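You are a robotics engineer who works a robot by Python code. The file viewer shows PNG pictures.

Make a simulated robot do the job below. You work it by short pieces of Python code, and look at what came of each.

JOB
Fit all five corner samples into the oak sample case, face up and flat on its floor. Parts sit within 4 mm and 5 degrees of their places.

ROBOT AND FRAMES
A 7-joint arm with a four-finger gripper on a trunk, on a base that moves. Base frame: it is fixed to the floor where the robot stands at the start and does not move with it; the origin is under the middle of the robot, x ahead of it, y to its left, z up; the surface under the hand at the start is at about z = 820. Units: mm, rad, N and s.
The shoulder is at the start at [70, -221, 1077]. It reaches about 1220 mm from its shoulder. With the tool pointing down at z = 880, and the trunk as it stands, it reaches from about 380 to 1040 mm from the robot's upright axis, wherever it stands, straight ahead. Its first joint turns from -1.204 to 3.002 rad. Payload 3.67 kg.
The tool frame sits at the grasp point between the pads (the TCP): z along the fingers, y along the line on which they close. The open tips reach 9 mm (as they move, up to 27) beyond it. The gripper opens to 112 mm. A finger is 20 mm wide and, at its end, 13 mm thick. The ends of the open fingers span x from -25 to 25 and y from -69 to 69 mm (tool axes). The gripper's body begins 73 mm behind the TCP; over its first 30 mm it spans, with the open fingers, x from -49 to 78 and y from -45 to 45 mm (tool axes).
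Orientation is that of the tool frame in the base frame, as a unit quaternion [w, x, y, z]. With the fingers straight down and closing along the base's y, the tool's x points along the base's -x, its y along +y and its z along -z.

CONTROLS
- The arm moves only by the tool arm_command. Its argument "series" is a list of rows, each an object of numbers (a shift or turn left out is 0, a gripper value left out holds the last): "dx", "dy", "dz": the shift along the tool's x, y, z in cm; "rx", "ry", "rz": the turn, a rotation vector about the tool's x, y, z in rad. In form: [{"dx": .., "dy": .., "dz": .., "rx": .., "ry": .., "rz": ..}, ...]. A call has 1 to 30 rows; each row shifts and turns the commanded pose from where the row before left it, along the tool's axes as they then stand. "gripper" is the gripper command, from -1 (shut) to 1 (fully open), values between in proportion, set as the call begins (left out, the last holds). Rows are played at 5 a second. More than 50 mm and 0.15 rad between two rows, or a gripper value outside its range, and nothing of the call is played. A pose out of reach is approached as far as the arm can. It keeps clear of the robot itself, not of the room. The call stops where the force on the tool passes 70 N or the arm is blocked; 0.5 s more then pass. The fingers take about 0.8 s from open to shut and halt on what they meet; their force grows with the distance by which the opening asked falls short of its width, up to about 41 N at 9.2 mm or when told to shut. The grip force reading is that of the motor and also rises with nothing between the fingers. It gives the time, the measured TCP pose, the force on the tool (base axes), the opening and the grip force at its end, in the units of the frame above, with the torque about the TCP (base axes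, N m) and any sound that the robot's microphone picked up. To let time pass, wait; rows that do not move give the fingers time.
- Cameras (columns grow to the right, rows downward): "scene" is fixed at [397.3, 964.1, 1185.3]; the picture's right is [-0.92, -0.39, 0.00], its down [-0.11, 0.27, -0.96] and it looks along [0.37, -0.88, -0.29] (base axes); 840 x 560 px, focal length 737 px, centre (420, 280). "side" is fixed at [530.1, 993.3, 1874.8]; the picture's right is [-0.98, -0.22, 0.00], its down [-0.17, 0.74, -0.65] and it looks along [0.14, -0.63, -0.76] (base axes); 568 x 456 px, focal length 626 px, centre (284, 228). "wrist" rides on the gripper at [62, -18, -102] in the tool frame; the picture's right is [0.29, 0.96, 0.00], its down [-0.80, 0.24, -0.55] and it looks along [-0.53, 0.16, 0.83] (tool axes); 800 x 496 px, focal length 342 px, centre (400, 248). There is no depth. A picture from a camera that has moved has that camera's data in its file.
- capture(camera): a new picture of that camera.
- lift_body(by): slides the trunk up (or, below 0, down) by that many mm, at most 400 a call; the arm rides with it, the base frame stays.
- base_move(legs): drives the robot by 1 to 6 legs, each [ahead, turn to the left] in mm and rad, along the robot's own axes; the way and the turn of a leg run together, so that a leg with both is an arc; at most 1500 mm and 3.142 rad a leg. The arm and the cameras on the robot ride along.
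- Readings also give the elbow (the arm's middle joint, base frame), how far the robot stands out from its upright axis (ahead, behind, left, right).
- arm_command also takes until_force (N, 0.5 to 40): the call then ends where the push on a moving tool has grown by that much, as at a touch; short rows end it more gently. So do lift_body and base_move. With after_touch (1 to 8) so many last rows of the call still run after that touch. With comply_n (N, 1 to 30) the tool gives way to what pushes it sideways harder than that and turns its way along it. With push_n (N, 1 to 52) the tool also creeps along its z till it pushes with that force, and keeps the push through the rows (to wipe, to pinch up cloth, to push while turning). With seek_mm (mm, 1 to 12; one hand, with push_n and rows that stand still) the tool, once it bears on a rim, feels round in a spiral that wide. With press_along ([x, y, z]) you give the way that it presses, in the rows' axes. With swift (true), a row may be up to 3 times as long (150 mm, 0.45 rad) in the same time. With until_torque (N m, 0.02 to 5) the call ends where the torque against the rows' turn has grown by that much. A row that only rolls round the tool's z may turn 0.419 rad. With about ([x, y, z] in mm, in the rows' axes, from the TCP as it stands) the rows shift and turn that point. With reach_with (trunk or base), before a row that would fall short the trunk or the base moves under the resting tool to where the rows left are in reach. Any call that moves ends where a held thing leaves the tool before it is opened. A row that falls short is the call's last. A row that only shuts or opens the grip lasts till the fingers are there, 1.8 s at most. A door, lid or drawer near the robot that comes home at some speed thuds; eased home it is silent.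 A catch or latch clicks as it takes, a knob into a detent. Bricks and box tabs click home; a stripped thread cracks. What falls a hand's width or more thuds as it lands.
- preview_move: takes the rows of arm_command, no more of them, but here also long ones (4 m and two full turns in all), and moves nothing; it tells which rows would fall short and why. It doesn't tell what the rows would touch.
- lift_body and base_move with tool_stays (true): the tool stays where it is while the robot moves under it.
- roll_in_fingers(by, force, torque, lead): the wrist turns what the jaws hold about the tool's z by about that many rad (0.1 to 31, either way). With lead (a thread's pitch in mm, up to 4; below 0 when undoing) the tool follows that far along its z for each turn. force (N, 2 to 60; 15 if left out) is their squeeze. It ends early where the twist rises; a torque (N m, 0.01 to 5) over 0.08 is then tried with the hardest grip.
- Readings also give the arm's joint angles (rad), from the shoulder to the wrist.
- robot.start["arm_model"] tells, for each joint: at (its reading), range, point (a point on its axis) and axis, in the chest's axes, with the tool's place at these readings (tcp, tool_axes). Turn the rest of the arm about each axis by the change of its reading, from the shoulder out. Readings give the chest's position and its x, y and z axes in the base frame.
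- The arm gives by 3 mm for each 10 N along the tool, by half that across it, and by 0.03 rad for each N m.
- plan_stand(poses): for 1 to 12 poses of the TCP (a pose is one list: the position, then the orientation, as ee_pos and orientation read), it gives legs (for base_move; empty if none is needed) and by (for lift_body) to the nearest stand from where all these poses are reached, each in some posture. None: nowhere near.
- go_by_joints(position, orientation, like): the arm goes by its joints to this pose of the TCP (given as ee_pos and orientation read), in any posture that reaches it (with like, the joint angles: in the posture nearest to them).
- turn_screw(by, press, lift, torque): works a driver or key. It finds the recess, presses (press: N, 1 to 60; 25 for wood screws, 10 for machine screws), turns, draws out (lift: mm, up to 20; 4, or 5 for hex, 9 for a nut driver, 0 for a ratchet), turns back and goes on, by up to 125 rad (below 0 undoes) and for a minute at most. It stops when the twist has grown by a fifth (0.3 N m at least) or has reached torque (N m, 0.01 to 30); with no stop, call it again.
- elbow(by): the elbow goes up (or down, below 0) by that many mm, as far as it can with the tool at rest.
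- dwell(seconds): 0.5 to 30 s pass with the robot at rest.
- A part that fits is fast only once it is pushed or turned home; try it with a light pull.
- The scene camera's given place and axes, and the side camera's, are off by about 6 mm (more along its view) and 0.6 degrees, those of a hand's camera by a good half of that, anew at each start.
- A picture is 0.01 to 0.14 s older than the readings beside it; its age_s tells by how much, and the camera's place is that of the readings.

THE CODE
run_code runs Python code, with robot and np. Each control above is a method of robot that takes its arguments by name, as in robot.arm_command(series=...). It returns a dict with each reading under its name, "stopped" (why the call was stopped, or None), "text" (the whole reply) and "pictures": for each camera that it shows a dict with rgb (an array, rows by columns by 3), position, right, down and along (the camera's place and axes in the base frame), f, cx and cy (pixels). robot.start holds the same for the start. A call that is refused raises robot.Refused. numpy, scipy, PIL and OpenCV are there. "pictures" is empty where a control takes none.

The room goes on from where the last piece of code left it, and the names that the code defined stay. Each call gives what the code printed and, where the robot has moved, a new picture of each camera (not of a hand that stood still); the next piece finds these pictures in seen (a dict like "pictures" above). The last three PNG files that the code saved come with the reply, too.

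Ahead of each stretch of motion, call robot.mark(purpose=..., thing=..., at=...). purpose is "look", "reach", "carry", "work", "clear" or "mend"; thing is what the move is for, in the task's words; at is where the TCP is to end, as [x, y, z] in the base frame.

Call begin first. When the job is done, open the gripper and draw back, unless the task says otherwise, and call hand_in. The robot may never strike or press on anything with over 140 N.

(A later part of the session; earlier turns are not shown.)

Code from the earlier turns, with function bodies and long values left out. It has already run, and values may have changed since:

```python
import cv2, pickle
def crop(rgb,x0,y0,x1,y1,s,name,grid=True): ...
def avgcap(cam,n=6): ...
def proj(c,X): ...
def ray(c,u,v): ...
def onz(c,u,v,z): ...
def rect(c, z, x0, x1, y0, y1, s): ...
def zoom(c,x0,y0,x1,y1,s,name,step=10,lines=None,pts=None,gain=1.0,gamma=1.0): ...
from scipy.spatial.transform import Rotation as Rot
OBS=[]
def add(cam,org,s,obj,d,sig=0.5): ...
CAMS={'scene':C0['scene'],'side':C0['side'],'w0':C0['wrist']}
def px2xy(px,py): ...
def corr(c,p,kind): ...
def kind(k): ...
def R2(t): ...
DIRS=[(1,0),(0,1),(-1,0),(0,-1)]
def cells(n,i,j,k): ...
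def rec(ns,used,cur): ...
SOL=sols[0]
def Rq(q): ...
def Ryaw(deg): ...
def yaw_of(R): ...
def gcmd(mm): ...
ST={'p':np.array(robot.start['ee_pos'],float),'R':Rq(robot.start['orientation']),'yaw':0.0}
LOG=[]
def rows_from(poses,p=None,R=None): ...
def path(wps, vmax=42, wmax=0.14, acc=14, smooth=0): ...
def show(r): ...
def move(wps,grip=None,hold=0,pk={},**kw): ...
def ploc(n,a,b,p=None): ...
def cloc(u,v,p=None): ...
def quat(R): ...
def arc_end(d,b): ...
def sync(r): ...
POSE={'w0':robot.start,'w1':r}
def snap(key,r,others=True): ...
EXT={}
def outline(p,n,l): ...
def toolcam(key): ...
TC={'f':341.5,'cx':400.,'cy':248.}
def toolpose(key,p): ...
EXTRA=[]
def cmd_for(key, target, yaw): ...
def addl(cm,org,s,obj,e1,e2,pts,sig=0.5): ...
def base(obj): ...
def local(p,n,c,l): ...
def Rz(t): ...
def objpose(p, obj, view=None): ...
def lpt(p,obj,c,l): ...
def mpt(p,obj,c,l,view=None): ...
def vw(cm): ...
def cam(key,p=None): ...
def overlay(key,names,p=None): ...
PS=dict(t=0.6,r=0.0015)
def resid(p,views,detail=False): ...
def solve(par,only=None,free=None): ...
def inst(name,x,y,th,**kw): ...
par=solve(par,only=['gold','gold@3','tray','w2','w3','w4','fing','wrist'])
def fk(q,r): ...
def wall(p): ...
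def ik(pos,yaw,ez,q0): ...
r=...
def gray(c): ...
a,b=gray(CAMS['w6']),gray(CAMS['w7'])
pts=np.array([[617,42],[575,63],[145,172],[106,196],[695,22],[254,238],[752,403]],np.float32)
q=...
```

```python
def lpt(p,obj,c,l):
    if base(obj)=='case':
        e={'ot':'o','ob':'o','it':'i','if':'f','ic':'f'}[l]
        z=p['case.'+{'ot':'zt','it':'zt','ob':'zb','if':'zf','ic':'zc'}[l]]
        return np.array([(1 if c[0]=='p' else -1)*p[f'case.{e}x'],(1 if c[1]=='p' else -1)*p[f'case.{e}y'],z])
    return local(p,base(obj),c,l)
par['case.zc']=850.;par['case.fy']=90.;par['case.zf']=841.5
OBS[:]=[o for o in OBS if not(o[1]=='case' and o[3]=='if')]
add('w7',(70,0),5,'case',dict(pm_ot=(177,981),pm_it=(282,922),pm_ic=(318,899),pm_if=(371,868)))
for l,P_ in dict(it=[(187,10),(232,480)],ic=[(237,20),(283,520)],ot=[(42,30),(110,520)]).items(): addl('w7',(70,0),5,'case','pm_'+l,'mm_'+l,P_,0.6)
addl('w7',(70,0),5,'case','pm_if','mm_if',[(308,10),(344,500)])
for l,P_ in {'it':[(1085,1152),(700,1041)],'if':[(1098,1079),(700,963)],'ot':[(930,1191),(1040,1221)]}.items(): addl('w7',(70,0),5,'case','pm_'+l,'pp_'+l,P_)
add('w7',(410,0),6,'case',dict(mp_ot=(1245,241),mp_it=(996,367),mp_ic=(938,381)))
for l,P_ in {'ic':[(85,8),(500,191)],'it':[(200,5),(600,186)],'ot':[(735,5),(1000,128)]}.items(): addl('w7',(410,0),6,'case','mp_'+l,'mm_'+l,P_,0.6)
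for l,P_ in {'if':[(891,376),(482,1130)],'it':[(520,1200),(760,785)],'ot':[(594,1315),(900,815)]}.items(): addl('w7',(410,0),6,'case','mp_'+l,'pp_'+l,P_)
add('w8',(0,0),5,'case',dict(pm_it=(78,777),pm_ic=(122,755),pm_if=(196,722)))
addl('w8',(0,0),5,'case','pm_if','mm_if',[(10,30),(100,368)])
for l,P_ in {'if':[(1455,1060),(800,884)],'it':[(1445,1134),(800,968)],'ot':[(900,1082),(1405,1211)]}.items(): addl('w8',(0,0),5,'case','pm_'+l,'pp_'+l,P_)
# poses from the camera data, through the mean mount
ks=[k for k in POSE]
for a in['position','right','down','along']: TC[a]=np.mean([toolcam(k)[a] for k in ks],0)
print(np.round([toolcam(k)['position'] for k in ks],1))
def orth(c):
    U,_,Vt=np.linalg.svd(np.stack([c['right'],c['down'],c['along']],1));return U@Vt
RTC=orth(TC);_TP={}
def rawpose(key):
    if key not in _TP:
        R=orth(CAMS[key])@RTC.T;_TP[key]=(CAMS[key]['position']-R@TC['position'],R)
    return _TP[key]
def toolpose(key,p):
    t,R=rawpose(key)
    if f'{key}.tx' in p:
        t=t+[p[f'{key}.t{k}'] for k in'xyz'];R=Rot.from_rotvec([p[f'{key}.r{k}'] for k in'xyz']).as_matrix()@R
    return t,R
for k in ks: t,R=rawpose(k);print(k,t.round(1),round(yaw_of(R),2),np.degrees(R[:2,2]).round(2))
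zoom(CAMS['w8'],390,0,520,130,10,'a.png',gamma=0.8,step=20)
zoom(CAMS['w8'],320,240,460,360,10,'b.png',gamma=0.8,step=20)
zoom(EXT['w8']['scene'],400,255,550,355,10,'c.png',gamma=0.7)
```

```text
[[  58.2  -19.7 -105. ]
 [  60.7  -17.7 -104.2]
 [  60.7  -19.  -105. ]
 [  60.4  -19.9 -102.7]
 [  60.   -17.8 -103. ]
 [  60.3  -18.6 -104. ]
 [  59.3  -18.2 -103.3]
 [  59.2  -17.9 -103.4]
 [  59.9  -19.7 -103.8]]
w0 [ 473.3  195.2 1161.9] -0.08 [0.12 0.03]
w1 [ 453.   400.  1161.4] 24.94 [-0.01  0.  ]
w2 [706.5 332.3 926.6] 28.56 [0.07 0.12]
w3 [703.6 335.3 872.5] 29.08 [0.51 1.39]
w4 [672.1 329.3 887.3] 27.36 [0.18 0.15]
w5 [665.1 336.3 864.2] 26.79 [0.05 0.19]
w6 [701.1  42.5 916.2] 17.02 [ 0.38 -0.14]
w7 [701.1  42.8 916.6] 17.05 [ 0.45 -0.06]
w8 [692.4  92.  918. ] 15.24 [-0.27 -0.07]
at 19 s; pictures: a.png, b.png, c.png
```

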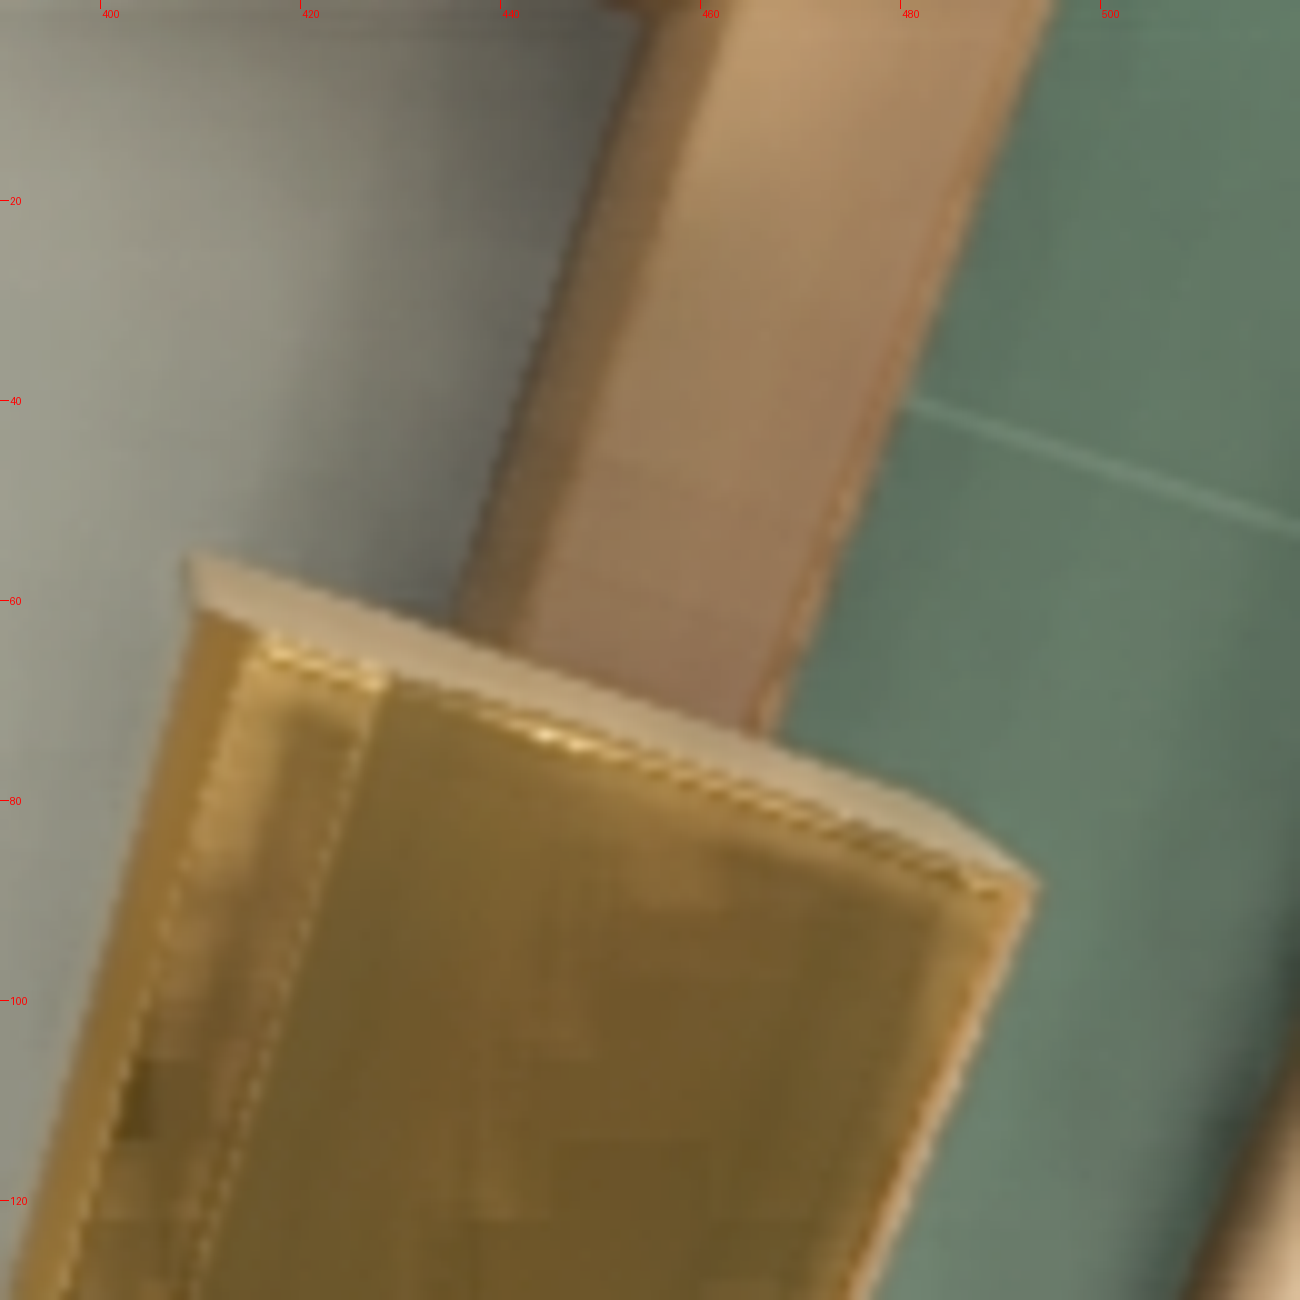

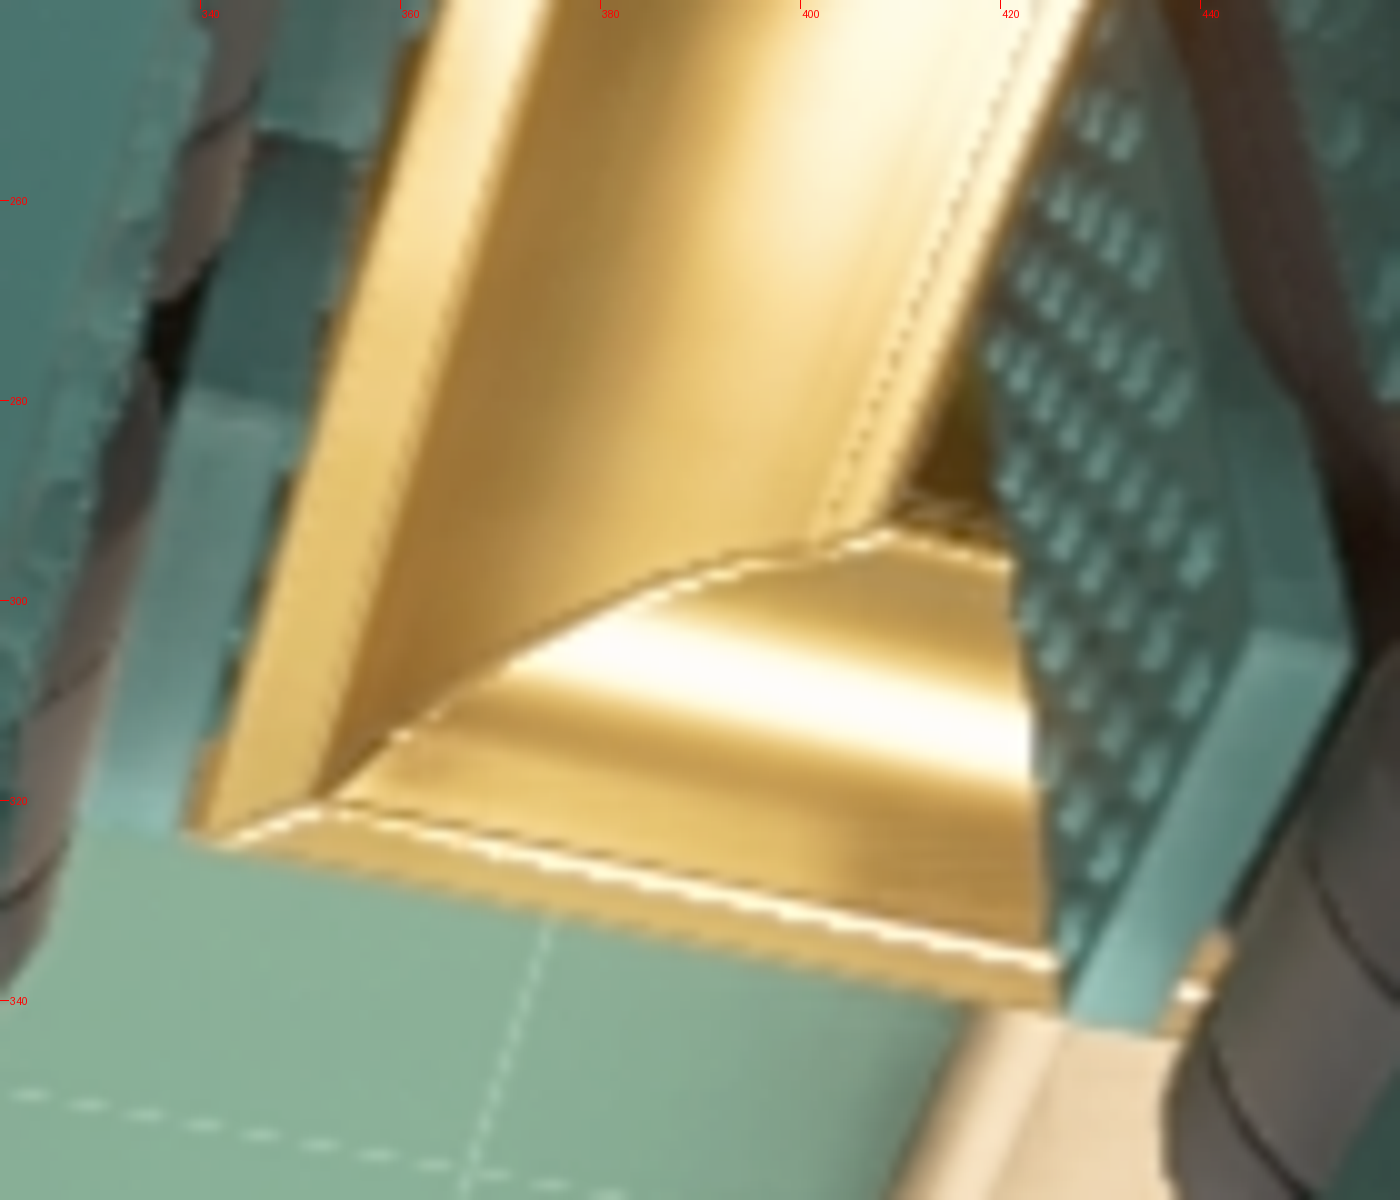

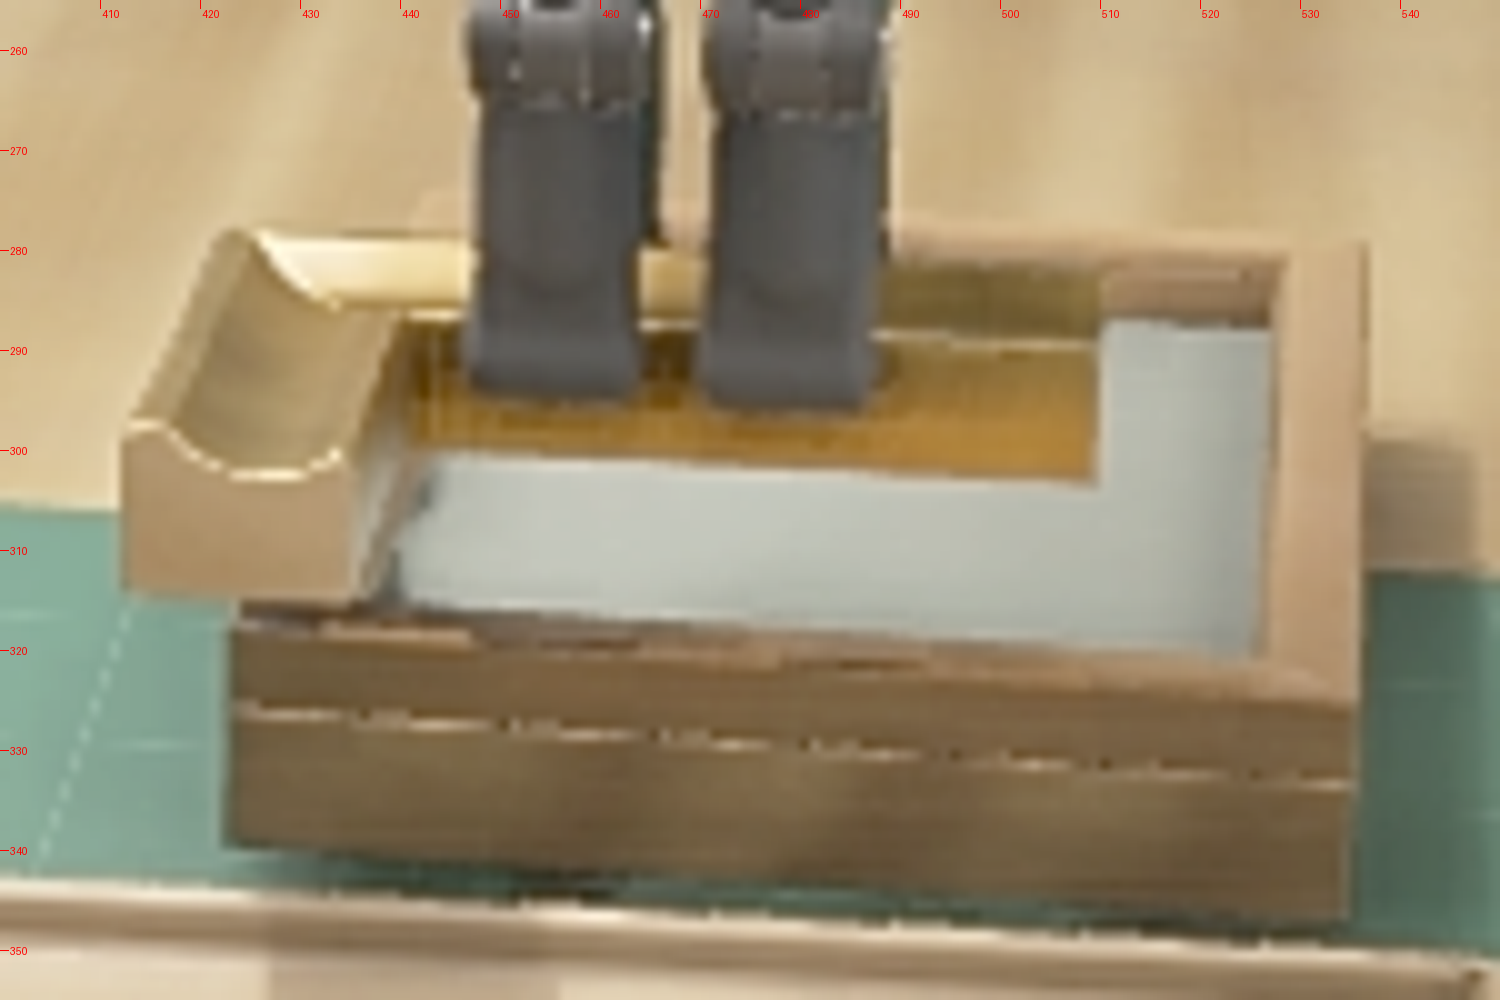

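```python
inst('gold@h',62,-14.2,90,z=-38.,rx=0.,ry=0.)
add('w8',(390,0),10,'gold@h',dict(Bo_b=(183,545),Bi_b=(925,797),Bi_t=(1043,882),Bo_t=(197,607)),0.5)
add('w8',(320,240),10,'gold@h',dict(O_t=(180,838),I_t=(920,487)),0.8)
addl('w8',(320,240),10,'gold@h','O_t','Ao_t',[(560,915),(1050,1012)],0.8)
addl('w8',(390,0),10,'case','mp_it','pp_it',[(728,10),(520,645)])
addl('w8',(390,0),10,'case','mp_ot','pp_ot',[(1055,10),(779,735)])
add('scene:w8',(400,255),10,'gold@h',dict(Ao_b=(122,594),Ai_b=(352,603),Bi_b=(1099,488),Bi_t=(1101,350),Ao_t=(120,435)))
def ontray(obj,view):
    def f(p):
        return [(mpt(p,obj,c,'b',view)[2]-p['tray.z'])/0.3 for c in('O','Ao','Bo')]
    return f
EXTRA.append(ontray('gold@h','w5'))
EXTRA.append(lambda p:[(p['case.fy']-p['case.fx']-30)/0.15,(p['case.iy']-p['case.ix']-30)/0.15,(p['case.oy']-p['case.ox']-30)/0.15])
PS.update(t=0.4,r=0.001)
for k in list(par):
    if k[0]=='w' and k[1].isdigit(): par[k]=0.
par=solve(par)
```

```text
rms 0.83
black: x=597.20±0.45 y=444.94±0.52 th=4.82±0.16 h=20.15±0.27 LA=118.28±0.19 LB=58.31±0.19 w=28.31±0.14 hi=16.46±0.26 
blue: x=859.91±0.64 y=487.96±0.68 th=104.76±0.36 h=18.82±0.42 LA=58.50±0.21 LB=58.42±0.21 w=28.44±0.16 hi=18.50±0.40 
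case: x=699.88±0.54 y=-0.46±0.57 th=14.27±0.09 ox=74.12±0.19 oy=104.07±0.23 ix=62.45±0.18 iy=92.42±0.20 fx=60.09±0.21 fy=90.25±0.27 zt=853.16±1.05 zf=842.26±1.10 zb=821.82±1.13 zc=850.90±1.11 
fing: a=25.07±0.18 b=4.96±0.16 d=0.26±0.26 z112=8.58±0.70 z52=25.16±0.83 
gold: x=764.52±0.47 y=350.15±0.52 th=118.99±0.17 h=19.74±0.22 LA=88.49±0.19 LB=118.42±0.17 w=28.41±0.11 hi=17.76±0.32 
gold@2: x=734.87±0.48 y=342.64±0.57 th=117.14±0.22 
gold@3: x=727.89±0.46 y=352.55±0.53 th=116.95±0.18 
gold@h: x=63.15±0.44 y=-13.85±0.37 th=90.31±0.17 z=-37.87±0.98 rx=-0.11±0.22 ry=0.19±0.17 
red: x=793.42±0.50 y=220.05±0.48 th=18.98±0.14 h=16.03±0.21 LA=88.35±0.20 LB=58.33±0.17 w=28.45±0.12 hi=16.04±0.22 
scene: tx=3.64±1.18 ty=1.91±1.31 tz=-5.67±1.19 rx=0.08±0.07 ry=-0.18±0.08 rz=-0.85±0.07 
side: tx=-0.28±2.79 ty=2.60±3.04 tz=-2.08±1.97 rx=0.09±0.13 ry=-0.09±0.12 rz=0.42±0.11 
tray: z=826.46±0.97 
w0: tx=-0.64±0.65 ty=0.05±0.36 tz=-0.41±0.57 rx=-0.02±0.05 ry=0.11±0.10 rz=0.06±0.06 
w1: tx=0.04±0.36 ty=-0.02±0.35 tz=0.05±0.39 rx=0.01±0.05 ry=-0.01±0.05 rz=-0.01±0.05 
w2: tx=0.05±0.27 ty=0.20±0.30 tz=-0.32±0.30 rx=0.01±0.05 ry=0.01±0.05 rz=0.00±0.05 
w3: tx=-0.24±0.30 ty=0.13±0.30 tz=0.73±0.32 rx=-0.01±0.05 ry=-0.00±0.05 rz=0.01±0.05 
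w4: tx=0.27±0.28 ty=-1.32±0.34 tz=0.26±0.28 rx=0.00±0.05 ry=-0.00±0.05 rz=-0.08±0.06 
w7: tx=-0.12±0.35 ty=-0.59±0.50 tz=0.58±0.45 rx=-0.02±0.06 ry=-0.01±0.06 rz=-0.03±0.06 
w8: tx=1.15±0.42 ty=0.65±0.47 tz=-0.50±0.40 rx=0.06±0.08 ry=-0.02±0.06 rz=0.01±0.05 
white: x=927.46±0.67 y=356.31±0.67 th=98.75±0.22 h=18.90±0.46 LA=118.48±0.23 LB=88.44±0.23 w=28.46±0.18 hi=18.64±0.36 
wrist: tx=-0.20±0.20 ty=-5.55±0.44 tz=0.19±0.90 rx=-0.05±0.07 ry=-0.06±0.07 rz=0.06±0.07 
wrist cam in tool [  64.12  -20.23 -100.57]
at 19 s; pictures: none, as the robot has not moved
```

```python
def rawpose(key):
    if key not in _TP:
        R=orth(CAMS[key])@RTC.T;t=CAMS[key]['position']-R@TC['position'];r=POSE[key]
        R1=Rq(r['orientation']);Rm=Rot.from_rotvec(0.35*Rot.from_matrix(R1@R.T).as_rotvec()).as_matrix()@R
        _TP[key]=((t+np.array(r['ee_pos']))/2,Rm)
    return _TP[key]
_TP.clear();PS.update(t=0.5,r=0.0012)
par=solve(par,only=['case','gold@h','wrist']+list(POSE))
def place_pose(n,held,du=0,dv=0,dth=0,h=0,p=None):
    # tool pose that puts the held sample on its cells, h above the floor
    p=p or par;i,j,k,_=SOL[n];A=np.array(DIRS[k]);B=np.array(DIRS[(k+1)%4])
    o=np.array([i*30+15+du,j*30+15+dv])-(A+B)*p[n+'.w']/2
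    O=np.r_[cloc(*o,p),p['case.zf']+h];th=p['case.th']+k*np.pi/2+np.radians(dth)
    Ro=Rot.from_rotvec([p[held+'.rx'],p[held+'.ry'],0]).as_matrix()@Rz(p[held+'.th'])
    yaw=th-p[held+'.th']
    return O-Rz(yaw)@np.array([p[held+'.x'],p[held+'.y'],p[held+'.z']]),np.degrees(yaw)
T,y=place_pose('gold','gold@h',h=16);tgt=cmd_for('w8',T,y);print(T,y,tgt)
robot.mark(purpose='carry',thing='gold corner sample',at=[float(T[0]),float(T[1]),float(T[2]-16)])
mid=(ST['p']+np.array(tgt[:3]))/2
r=move([(mid[0],mid[1],912,tgt[3])],pk=dict(vmax=35,acc=18));print('wall',wall(r['elbow']))
if wall(r['elbow'])>215 and not r['stopped']:
    r=move([(tgt[0]-3,tgt[1]+15,906,tgt[3]),tgt],pk=dict(vmax=30,smooth=12));print('wall',wall(r['elbow']))
snap('w9',r)
zoom(CAMS['w9'],250,0,650,380,4,'a.png',gamma=0.7,step=20,lines=overlay('w9',['case','gold@h']))
```

```text
rms 0.79
case: x=699.88±0.57 y=-0.24±0.45 th=14.22±0.10 ox=74.18±0.18 oy=104.13±0.21 ix=62.49±0.18 iy=92.46±0.19 fx=60.15±0.20 fy=90.32±0.27 zt=853.03±1.03 zf=842.03±1.09 zb=821.72±1.12 zc=850.71±1.10 
gold@h: x=63.18±0.44 y=-13.87±0.37 th=90.28±0.17 z=-37.77±0.98 rx=-0.12±0.23 ry=0.16±0.17 
w0: tx=-0.29±0.47 ty=0.04±0.42 tz=-0.26±0.50 rx=-0.01±0.06 ry=0.04±0.07 rz=0.02±0.05 
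w1: tx=-0.17±0.45 ty=0.10±0.44 tz=-0.01±0.47 rx=0.03±0.07 ry=0.01±0.06 rz=0.00±0.06 
w2: tx=-0.10±0.30 ty=0.13±0.32 tz=0.12±0.28 rx=0.02±0.06 ry=0.01±0.06 rz=-0.00±0.05 
w3: tx=-0.10±0.32 ty=-0.13±0.33 tz=0.22±0.29 rx=-0.04±0.07 ry=-0.01±0.07 rz=0.01±0.06 
w4: tx=0.20±0.31 ty=-0.58±0.34 tz=-0.13±0.26 rx=-0.01±0.06 ry=-0.00±0.06 rz=-0.05±0.06 
w7: tx=0.01±0.38 ty=-0.09±0.36 tz=0.37±0.42 rx=-0.01±0.07 ry=-0.02±0.07 rz=-0.01±0.06 
w8: tx=1.02±0.44 ty=0.33±0.35 tz=-0.65±0.40 rx=0.04±0.07 ry=-0.02±0.07 rz=-0.01±0.06 
wrist: tx=-0.19±0.21 ty=-5.62±0.44 tz=0.22±0.90 rx=-0.09±0.07 ry=-0.07±0.07 rz=0.08±0.07 
wrist cam in tool [  64.16  -20.23 -100.5 ]
[714.52218506 -73.92083221 895.80925479] 13.934699681929388 (np.float64(714.0365621769097), np.float64(-74.78823148732009), np.float64(895.3596528261675), np.float64(13.684987243549045))
stopped None t 20.1 pos [702.7, 10.9, 912.9] yaw 14.14 tilt [ 0.04 -0.34] | cmd [703.5   8.6 912. ] 13.68
  F [1.2, 0.4, -0.4] T [-0.01, 0.01, 0.01] open 28.5 grip 24.0 q [2.747, 0.489, 0.178, 2.316, 2.239, 0.693, -2.192] elbow [555.6, -274.2, 1494.6]
wall 253.16280000000006
stopped None t 21.5 pos [713.3, -71.9, 899.4] yaw 14.01 tilt [-0.2  -0.26] | cmd [714.  -74.8 895.4] 13.68
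  F [-1.2, 0.9, -0.4] T [-0.01, 0.03, 0.0] open 28.5 grip 24.7 q [2.833, 0.602, -0.002, 2.344, 2.145, 0.702, -2.288] elbow [538.0, -345.9, 1475.1]
wall 190.53900000000004
at 21 s; pictures: scene, wrist, side, a.png
```

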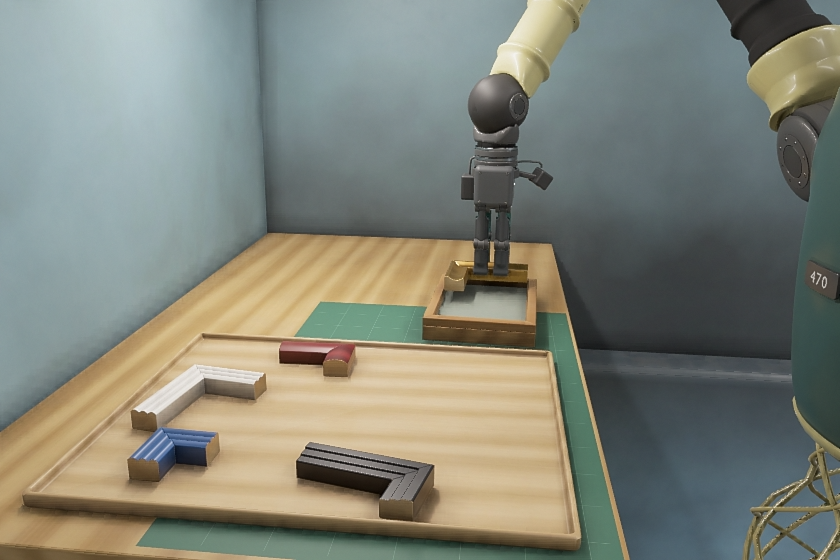

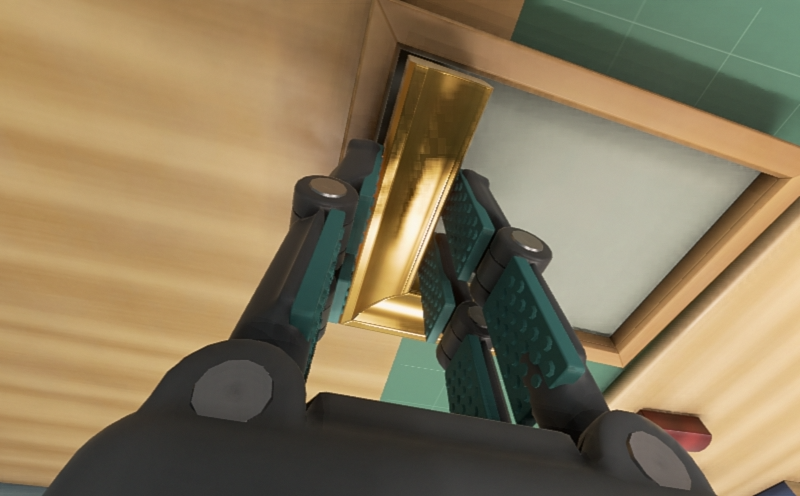

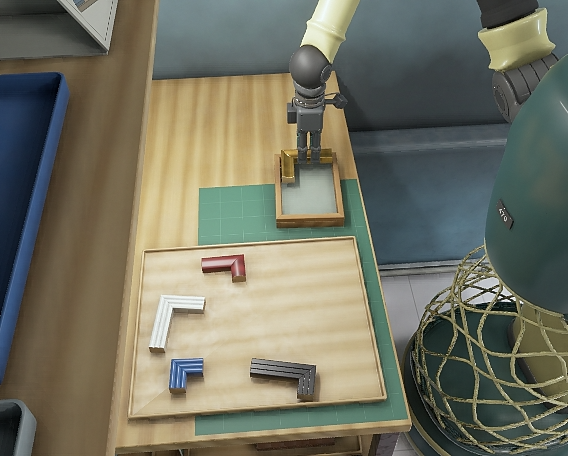

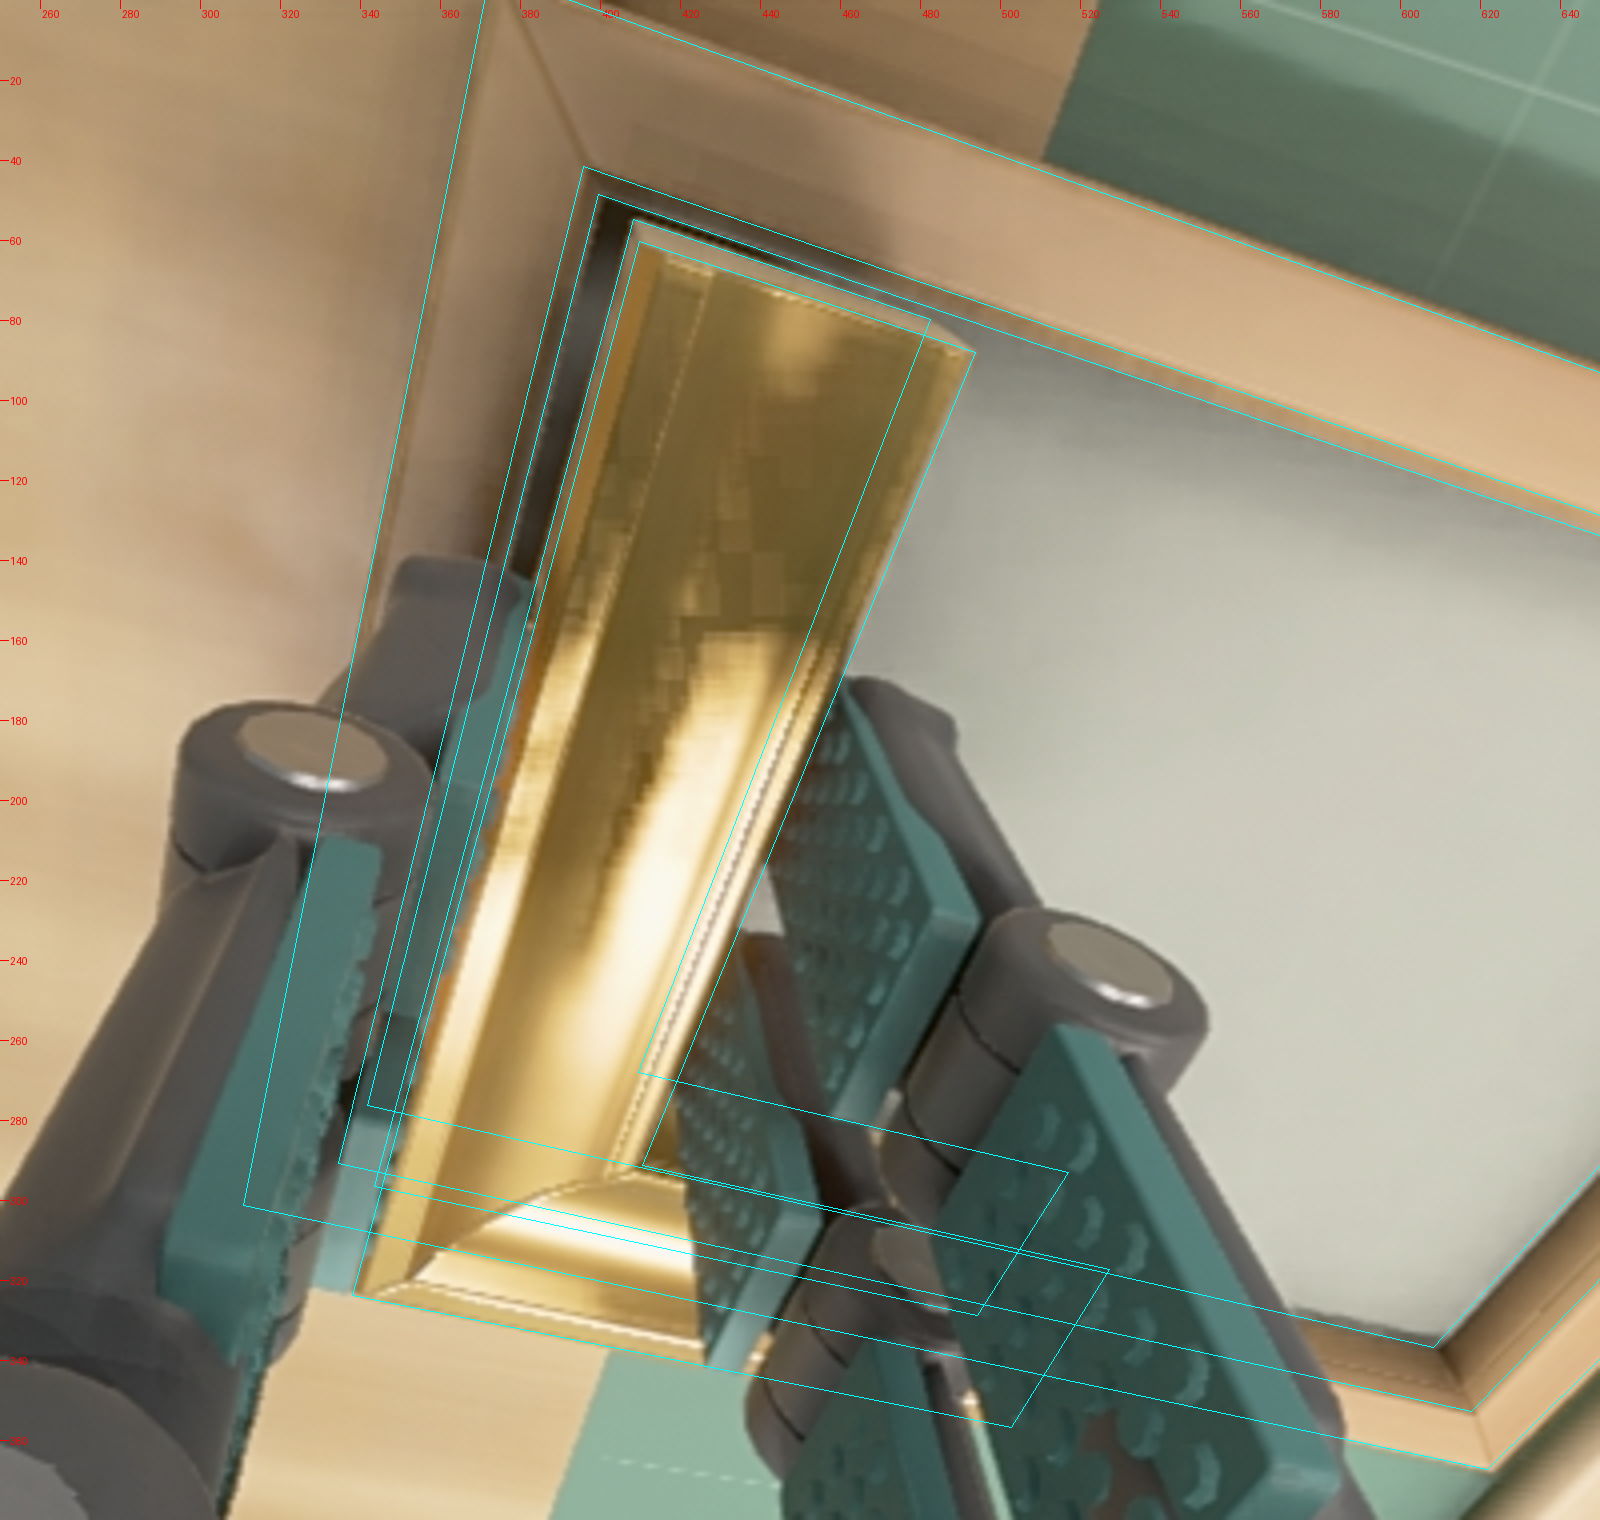

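```python
print(LOG[-1]['text'])
R=orth(CAMS['w9'])@RTC.T;print(CAMS['w9']['position']-R@TC['position'],yaw_of(R))
zoom(CAMS['w9'],330,0,560,160,6,'a.png',gamma=0.55,step=20)
zoom(CAMS['w9'],560,90,800,380,5,'b.png',gamma=0.8,step=20)
```

```text
time: 21.5
ee_pos: [713.3, -71.9, 899.4]
orientation: [-0.002, -0.122, 0.993, -0.002]
ft_force: [-1.2, 0.9, -0.4]
torque: [-0.01, 0.03, 0.0]
opening: 28.5
finger_force: 24.7
joint angles: [2.833, 0.602, -0.002, 2.344, 2.145, 0.702, -2.288]
elbow: [538.0, -345.9, 1475.1]
joints allow a turn about the tool's z of: [5.934, -0.873]
trunk travel left (down, up): [-526.0, 314.0]
robot x, y, heading: [107.5, 25.7, 0.436]
stands out: [580.0, 280.0, 300.0, 609.0]
chest position: [107.8, 23.2, 1078.7]
chest axes: [[0.9065, 0.4222, -0.0001], [-0.4222, 0.9065, 0.0004], [0.0002, -0.0003, 1.0]]
stops so far: 2
[712.66564319 -72.07209276 898.50445787] 13.983006130891688
at 21 s; pictures: a.png, b.png
```

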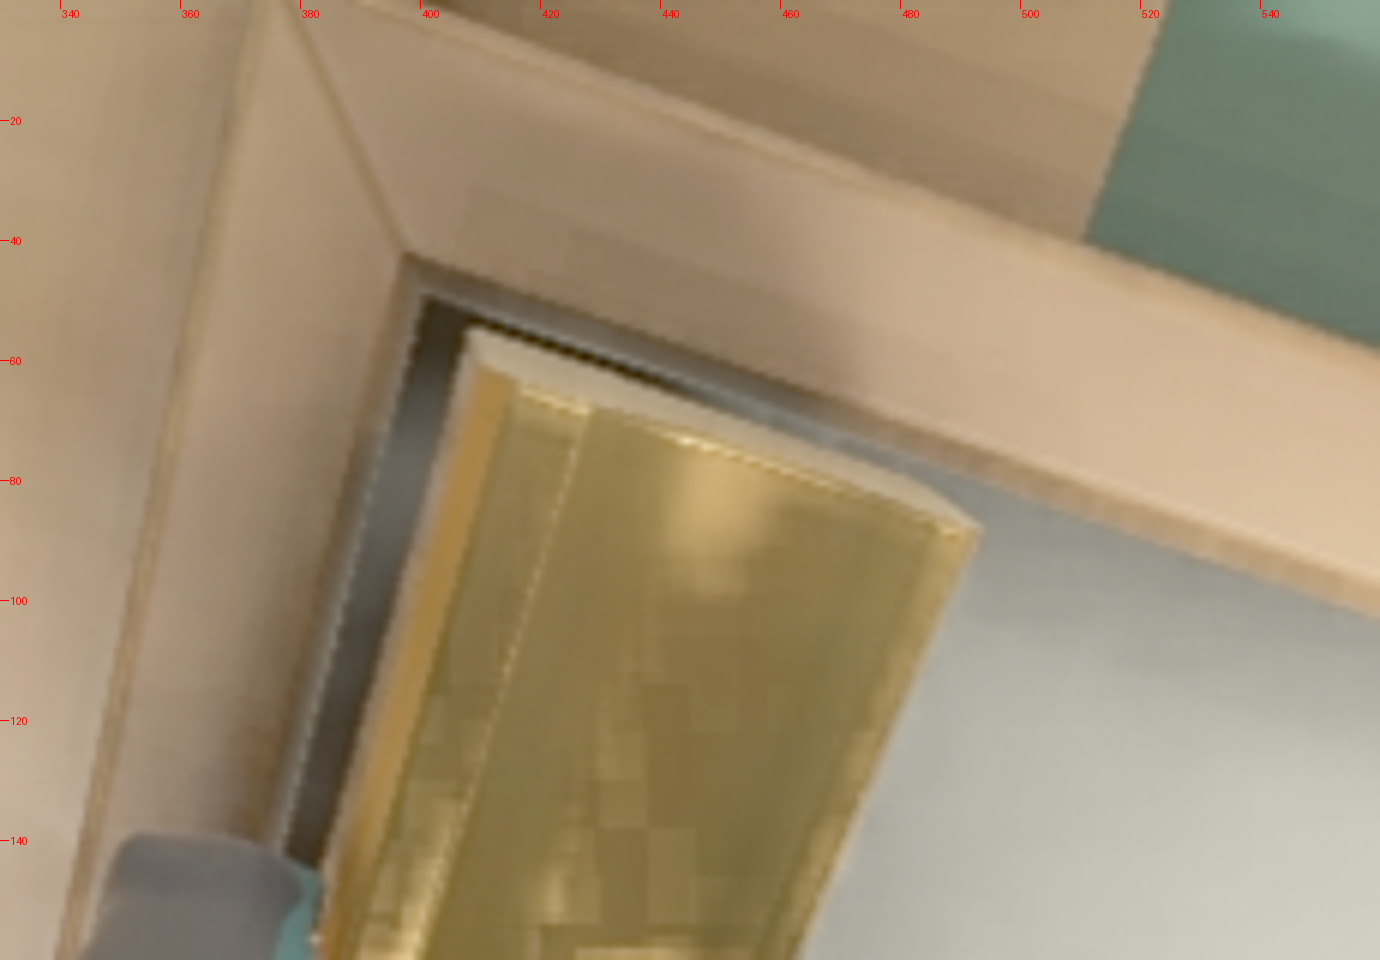

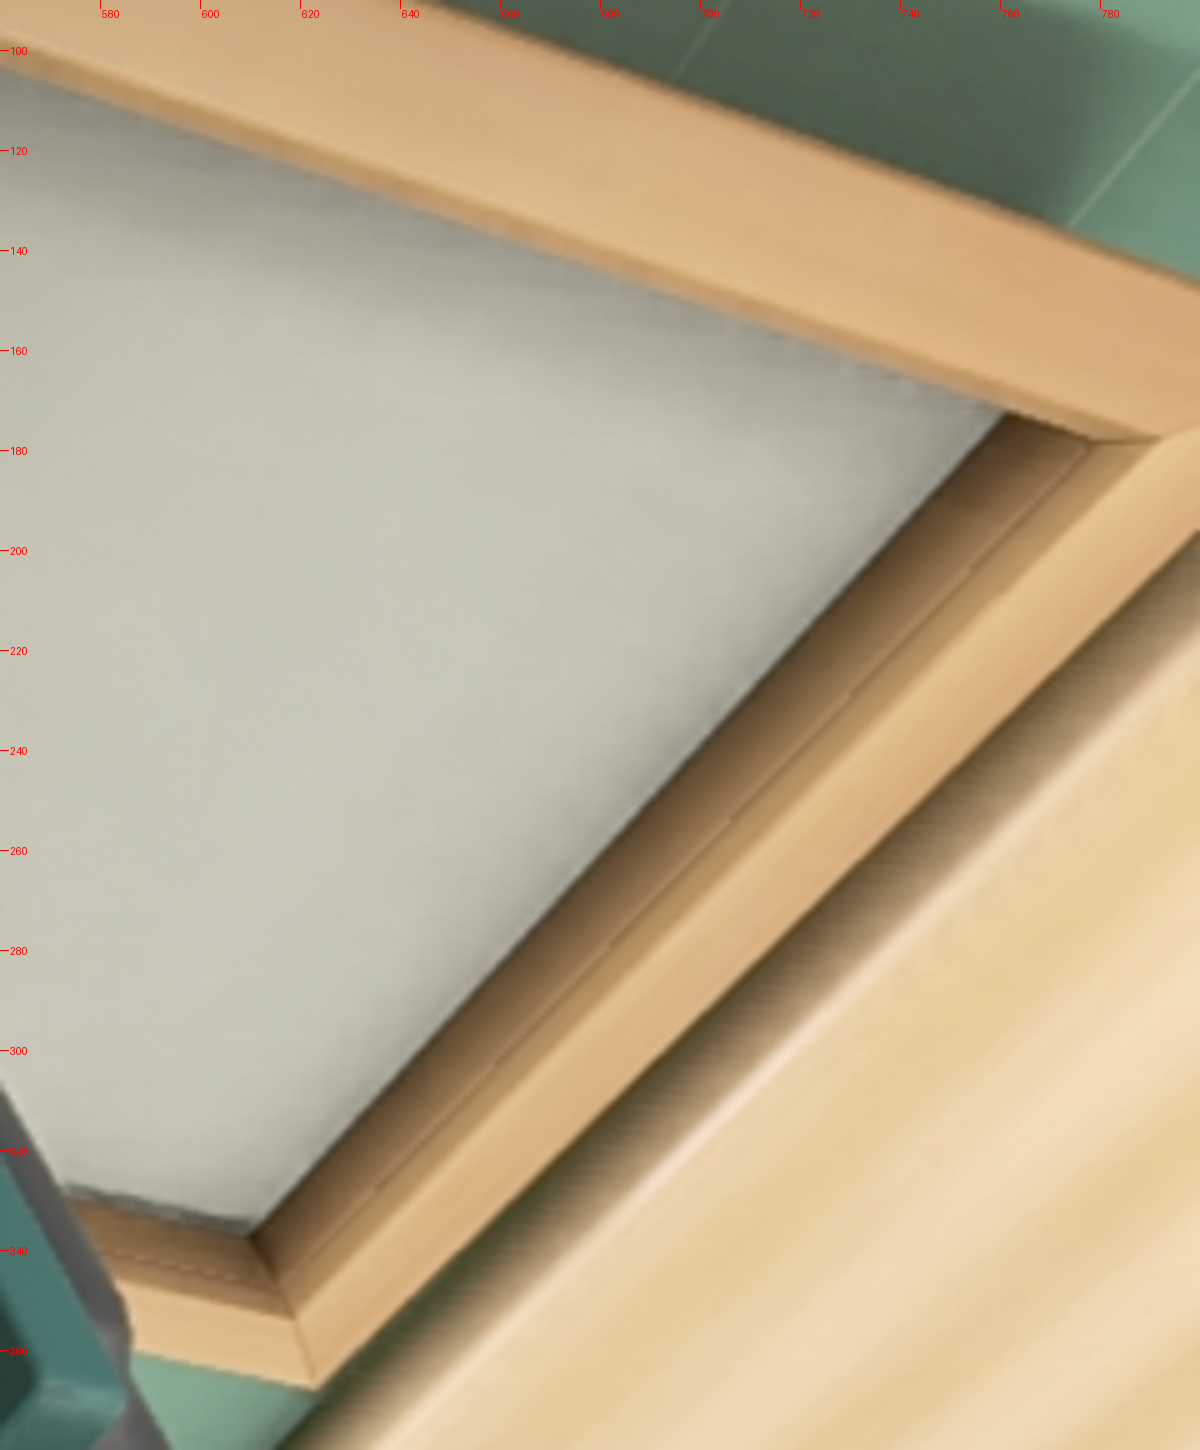

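```python
add('w9',(330,0),6,'case',dict(mm_it=(405,252),mm_ic=(420,297)),0.6)
addl('w9',(330,0),6,'case','mm_ot','mp_ot',[(400,2),(1082,242),(1375,349)])
addl('w9',(330,0),6,'case','mm_ic','mp_ic',[(1375,619),(1050,511)])
addl('w9',(330,0),6,'case','mm_ot','pm_ot',[(245,20),(58,940)],0.7)
addl('w9',(330,0),6,'case','mm_ic','pm_ic',[(283,840)],0.7)
add('w9',(560,90),5,'case',dict(mp_ic=(1092,444),mp_it=(1162,437),pp_if=(251,1237),pp_it=(294,1319),pp_ot=(316,1390),pp_ic=(277,1291)))
addl('w9',(560,90),5,'case','mp_if','pp_if',[(1005,412),(600,855)])
addl('w9',(560,90),5,'case','mp_ot','pp_ot',[(1198,532)])
addl('w9',(560,90),5,'case','mm_ot','mp_ot',[(1195,287)])
par=solve(par,only=['case','gold@h','wrist','w9'])
def report(n,held,key):
    i,j,k,_=SOL[n];A=np.array(DIRS[k]);B=np.array(DIRS[(k+1)%4]);w=par[n+'.w']
    o=np.array([i*30+15,j*30+15])-(A+B)*w/2
    for c in['O','Ao','Bo']:
        X=mpt(par,held,c,'b',key);uv=R2(-par['case.th'])@(X[:2]-[par['case.x'],par['case.y']])+[60,90]
        q=local(par,n,c,'b');print('  ',c,'uv',uv.round(1),'off',(uv-(o+A*q[0]+B*q[1])).round(2),'h %.1f'%(X[2]-par['case.zf']))
report('gold','gold@h','w9')
T,y=place_pose('gold','gold@h',dv=-0.2,h=13.5);tgt=cmd_for('w9',T,y);print(T,y,tgt)
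r=move([tgt],pk=dict(vmax=6,acc=6),hold=1)
snap('w10',r);print(rawpose('w10')[0],yaw_of(rawpose('w10')[1]))
zoom(CAMS['w10'],330,0,800,400,3,'a.png',gamma=0.6,step=20,lines=overlay('w10',['case']))
```

```text
rms 0.80
case: x=699.73±0.49 y=-0.19±0.37 th=14.19±0.08 ox=74.18±0.16 oy=104.15±0.18 ix=62.47±0.15 iy=92.42±0.17 fx=60.19±0.15 fy=90.40±0.20 zt=853.33±1.01 zf=842.15±1.04 zb=821.98±1.11 zc=850.77±1.04 
gold@h: x=63.16±0.44 y=-13.87±0.37 th=90.28±0.17 z=-37.70±0.98 rx=-0.12±0.23 ry=0.16±0.17 
w9: tx=0.15±0.37 ty=-0.08±0.37 tz=-0.51±0.48 rx=-0.01±0.07 ry=-0.01±0.06 rz=0.03±0.06 
wrist: tx=-0.16±0.20 ty=-5.62±0.44 tz=0.20±0.90 rx=-0.09±0.06 ry=-0.08±0.07 rz=0.09±0.06 
wrist cam in tool [  64.18  -20.21 -100.52]
   O uv [118.4   2.9] off [-0.84  2.06] h 18.4
   Ao uv [118.2  91.3] off [-1.01  2.05] h 18.0
   Bo uv [-0.   2.6] off [-0.83  1.83] h 19.1
[714.40681362 -74.05792324 893.35627135] 13.909466211641602 (np.float64(715.3112449940733), np.float64(-76.78476573154015), np.float64(890.271088659564), np.float64(13.572810837079942))
stopped None t 22.4 pos [715.7, -76.1, 892.9] yaw 14.01 tilt [-0.2  -0.26] | cmd [715.3 -76.8 890.3] 13.57
  F [0.1, 0.4, -0.9] T [0.0, 0.02, -0.02] open 28.5 grip 24.8 q [2.822, 0.597, -0.014, 2.342, 2.14, 0.682, -2.293] elbow [541.7, -341.7, 1477.7]
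[715.45223182 -75.55105053 892.73869692] 14.010077606542628
at 22 s; pictures: scene, wrist, side, a.png
```

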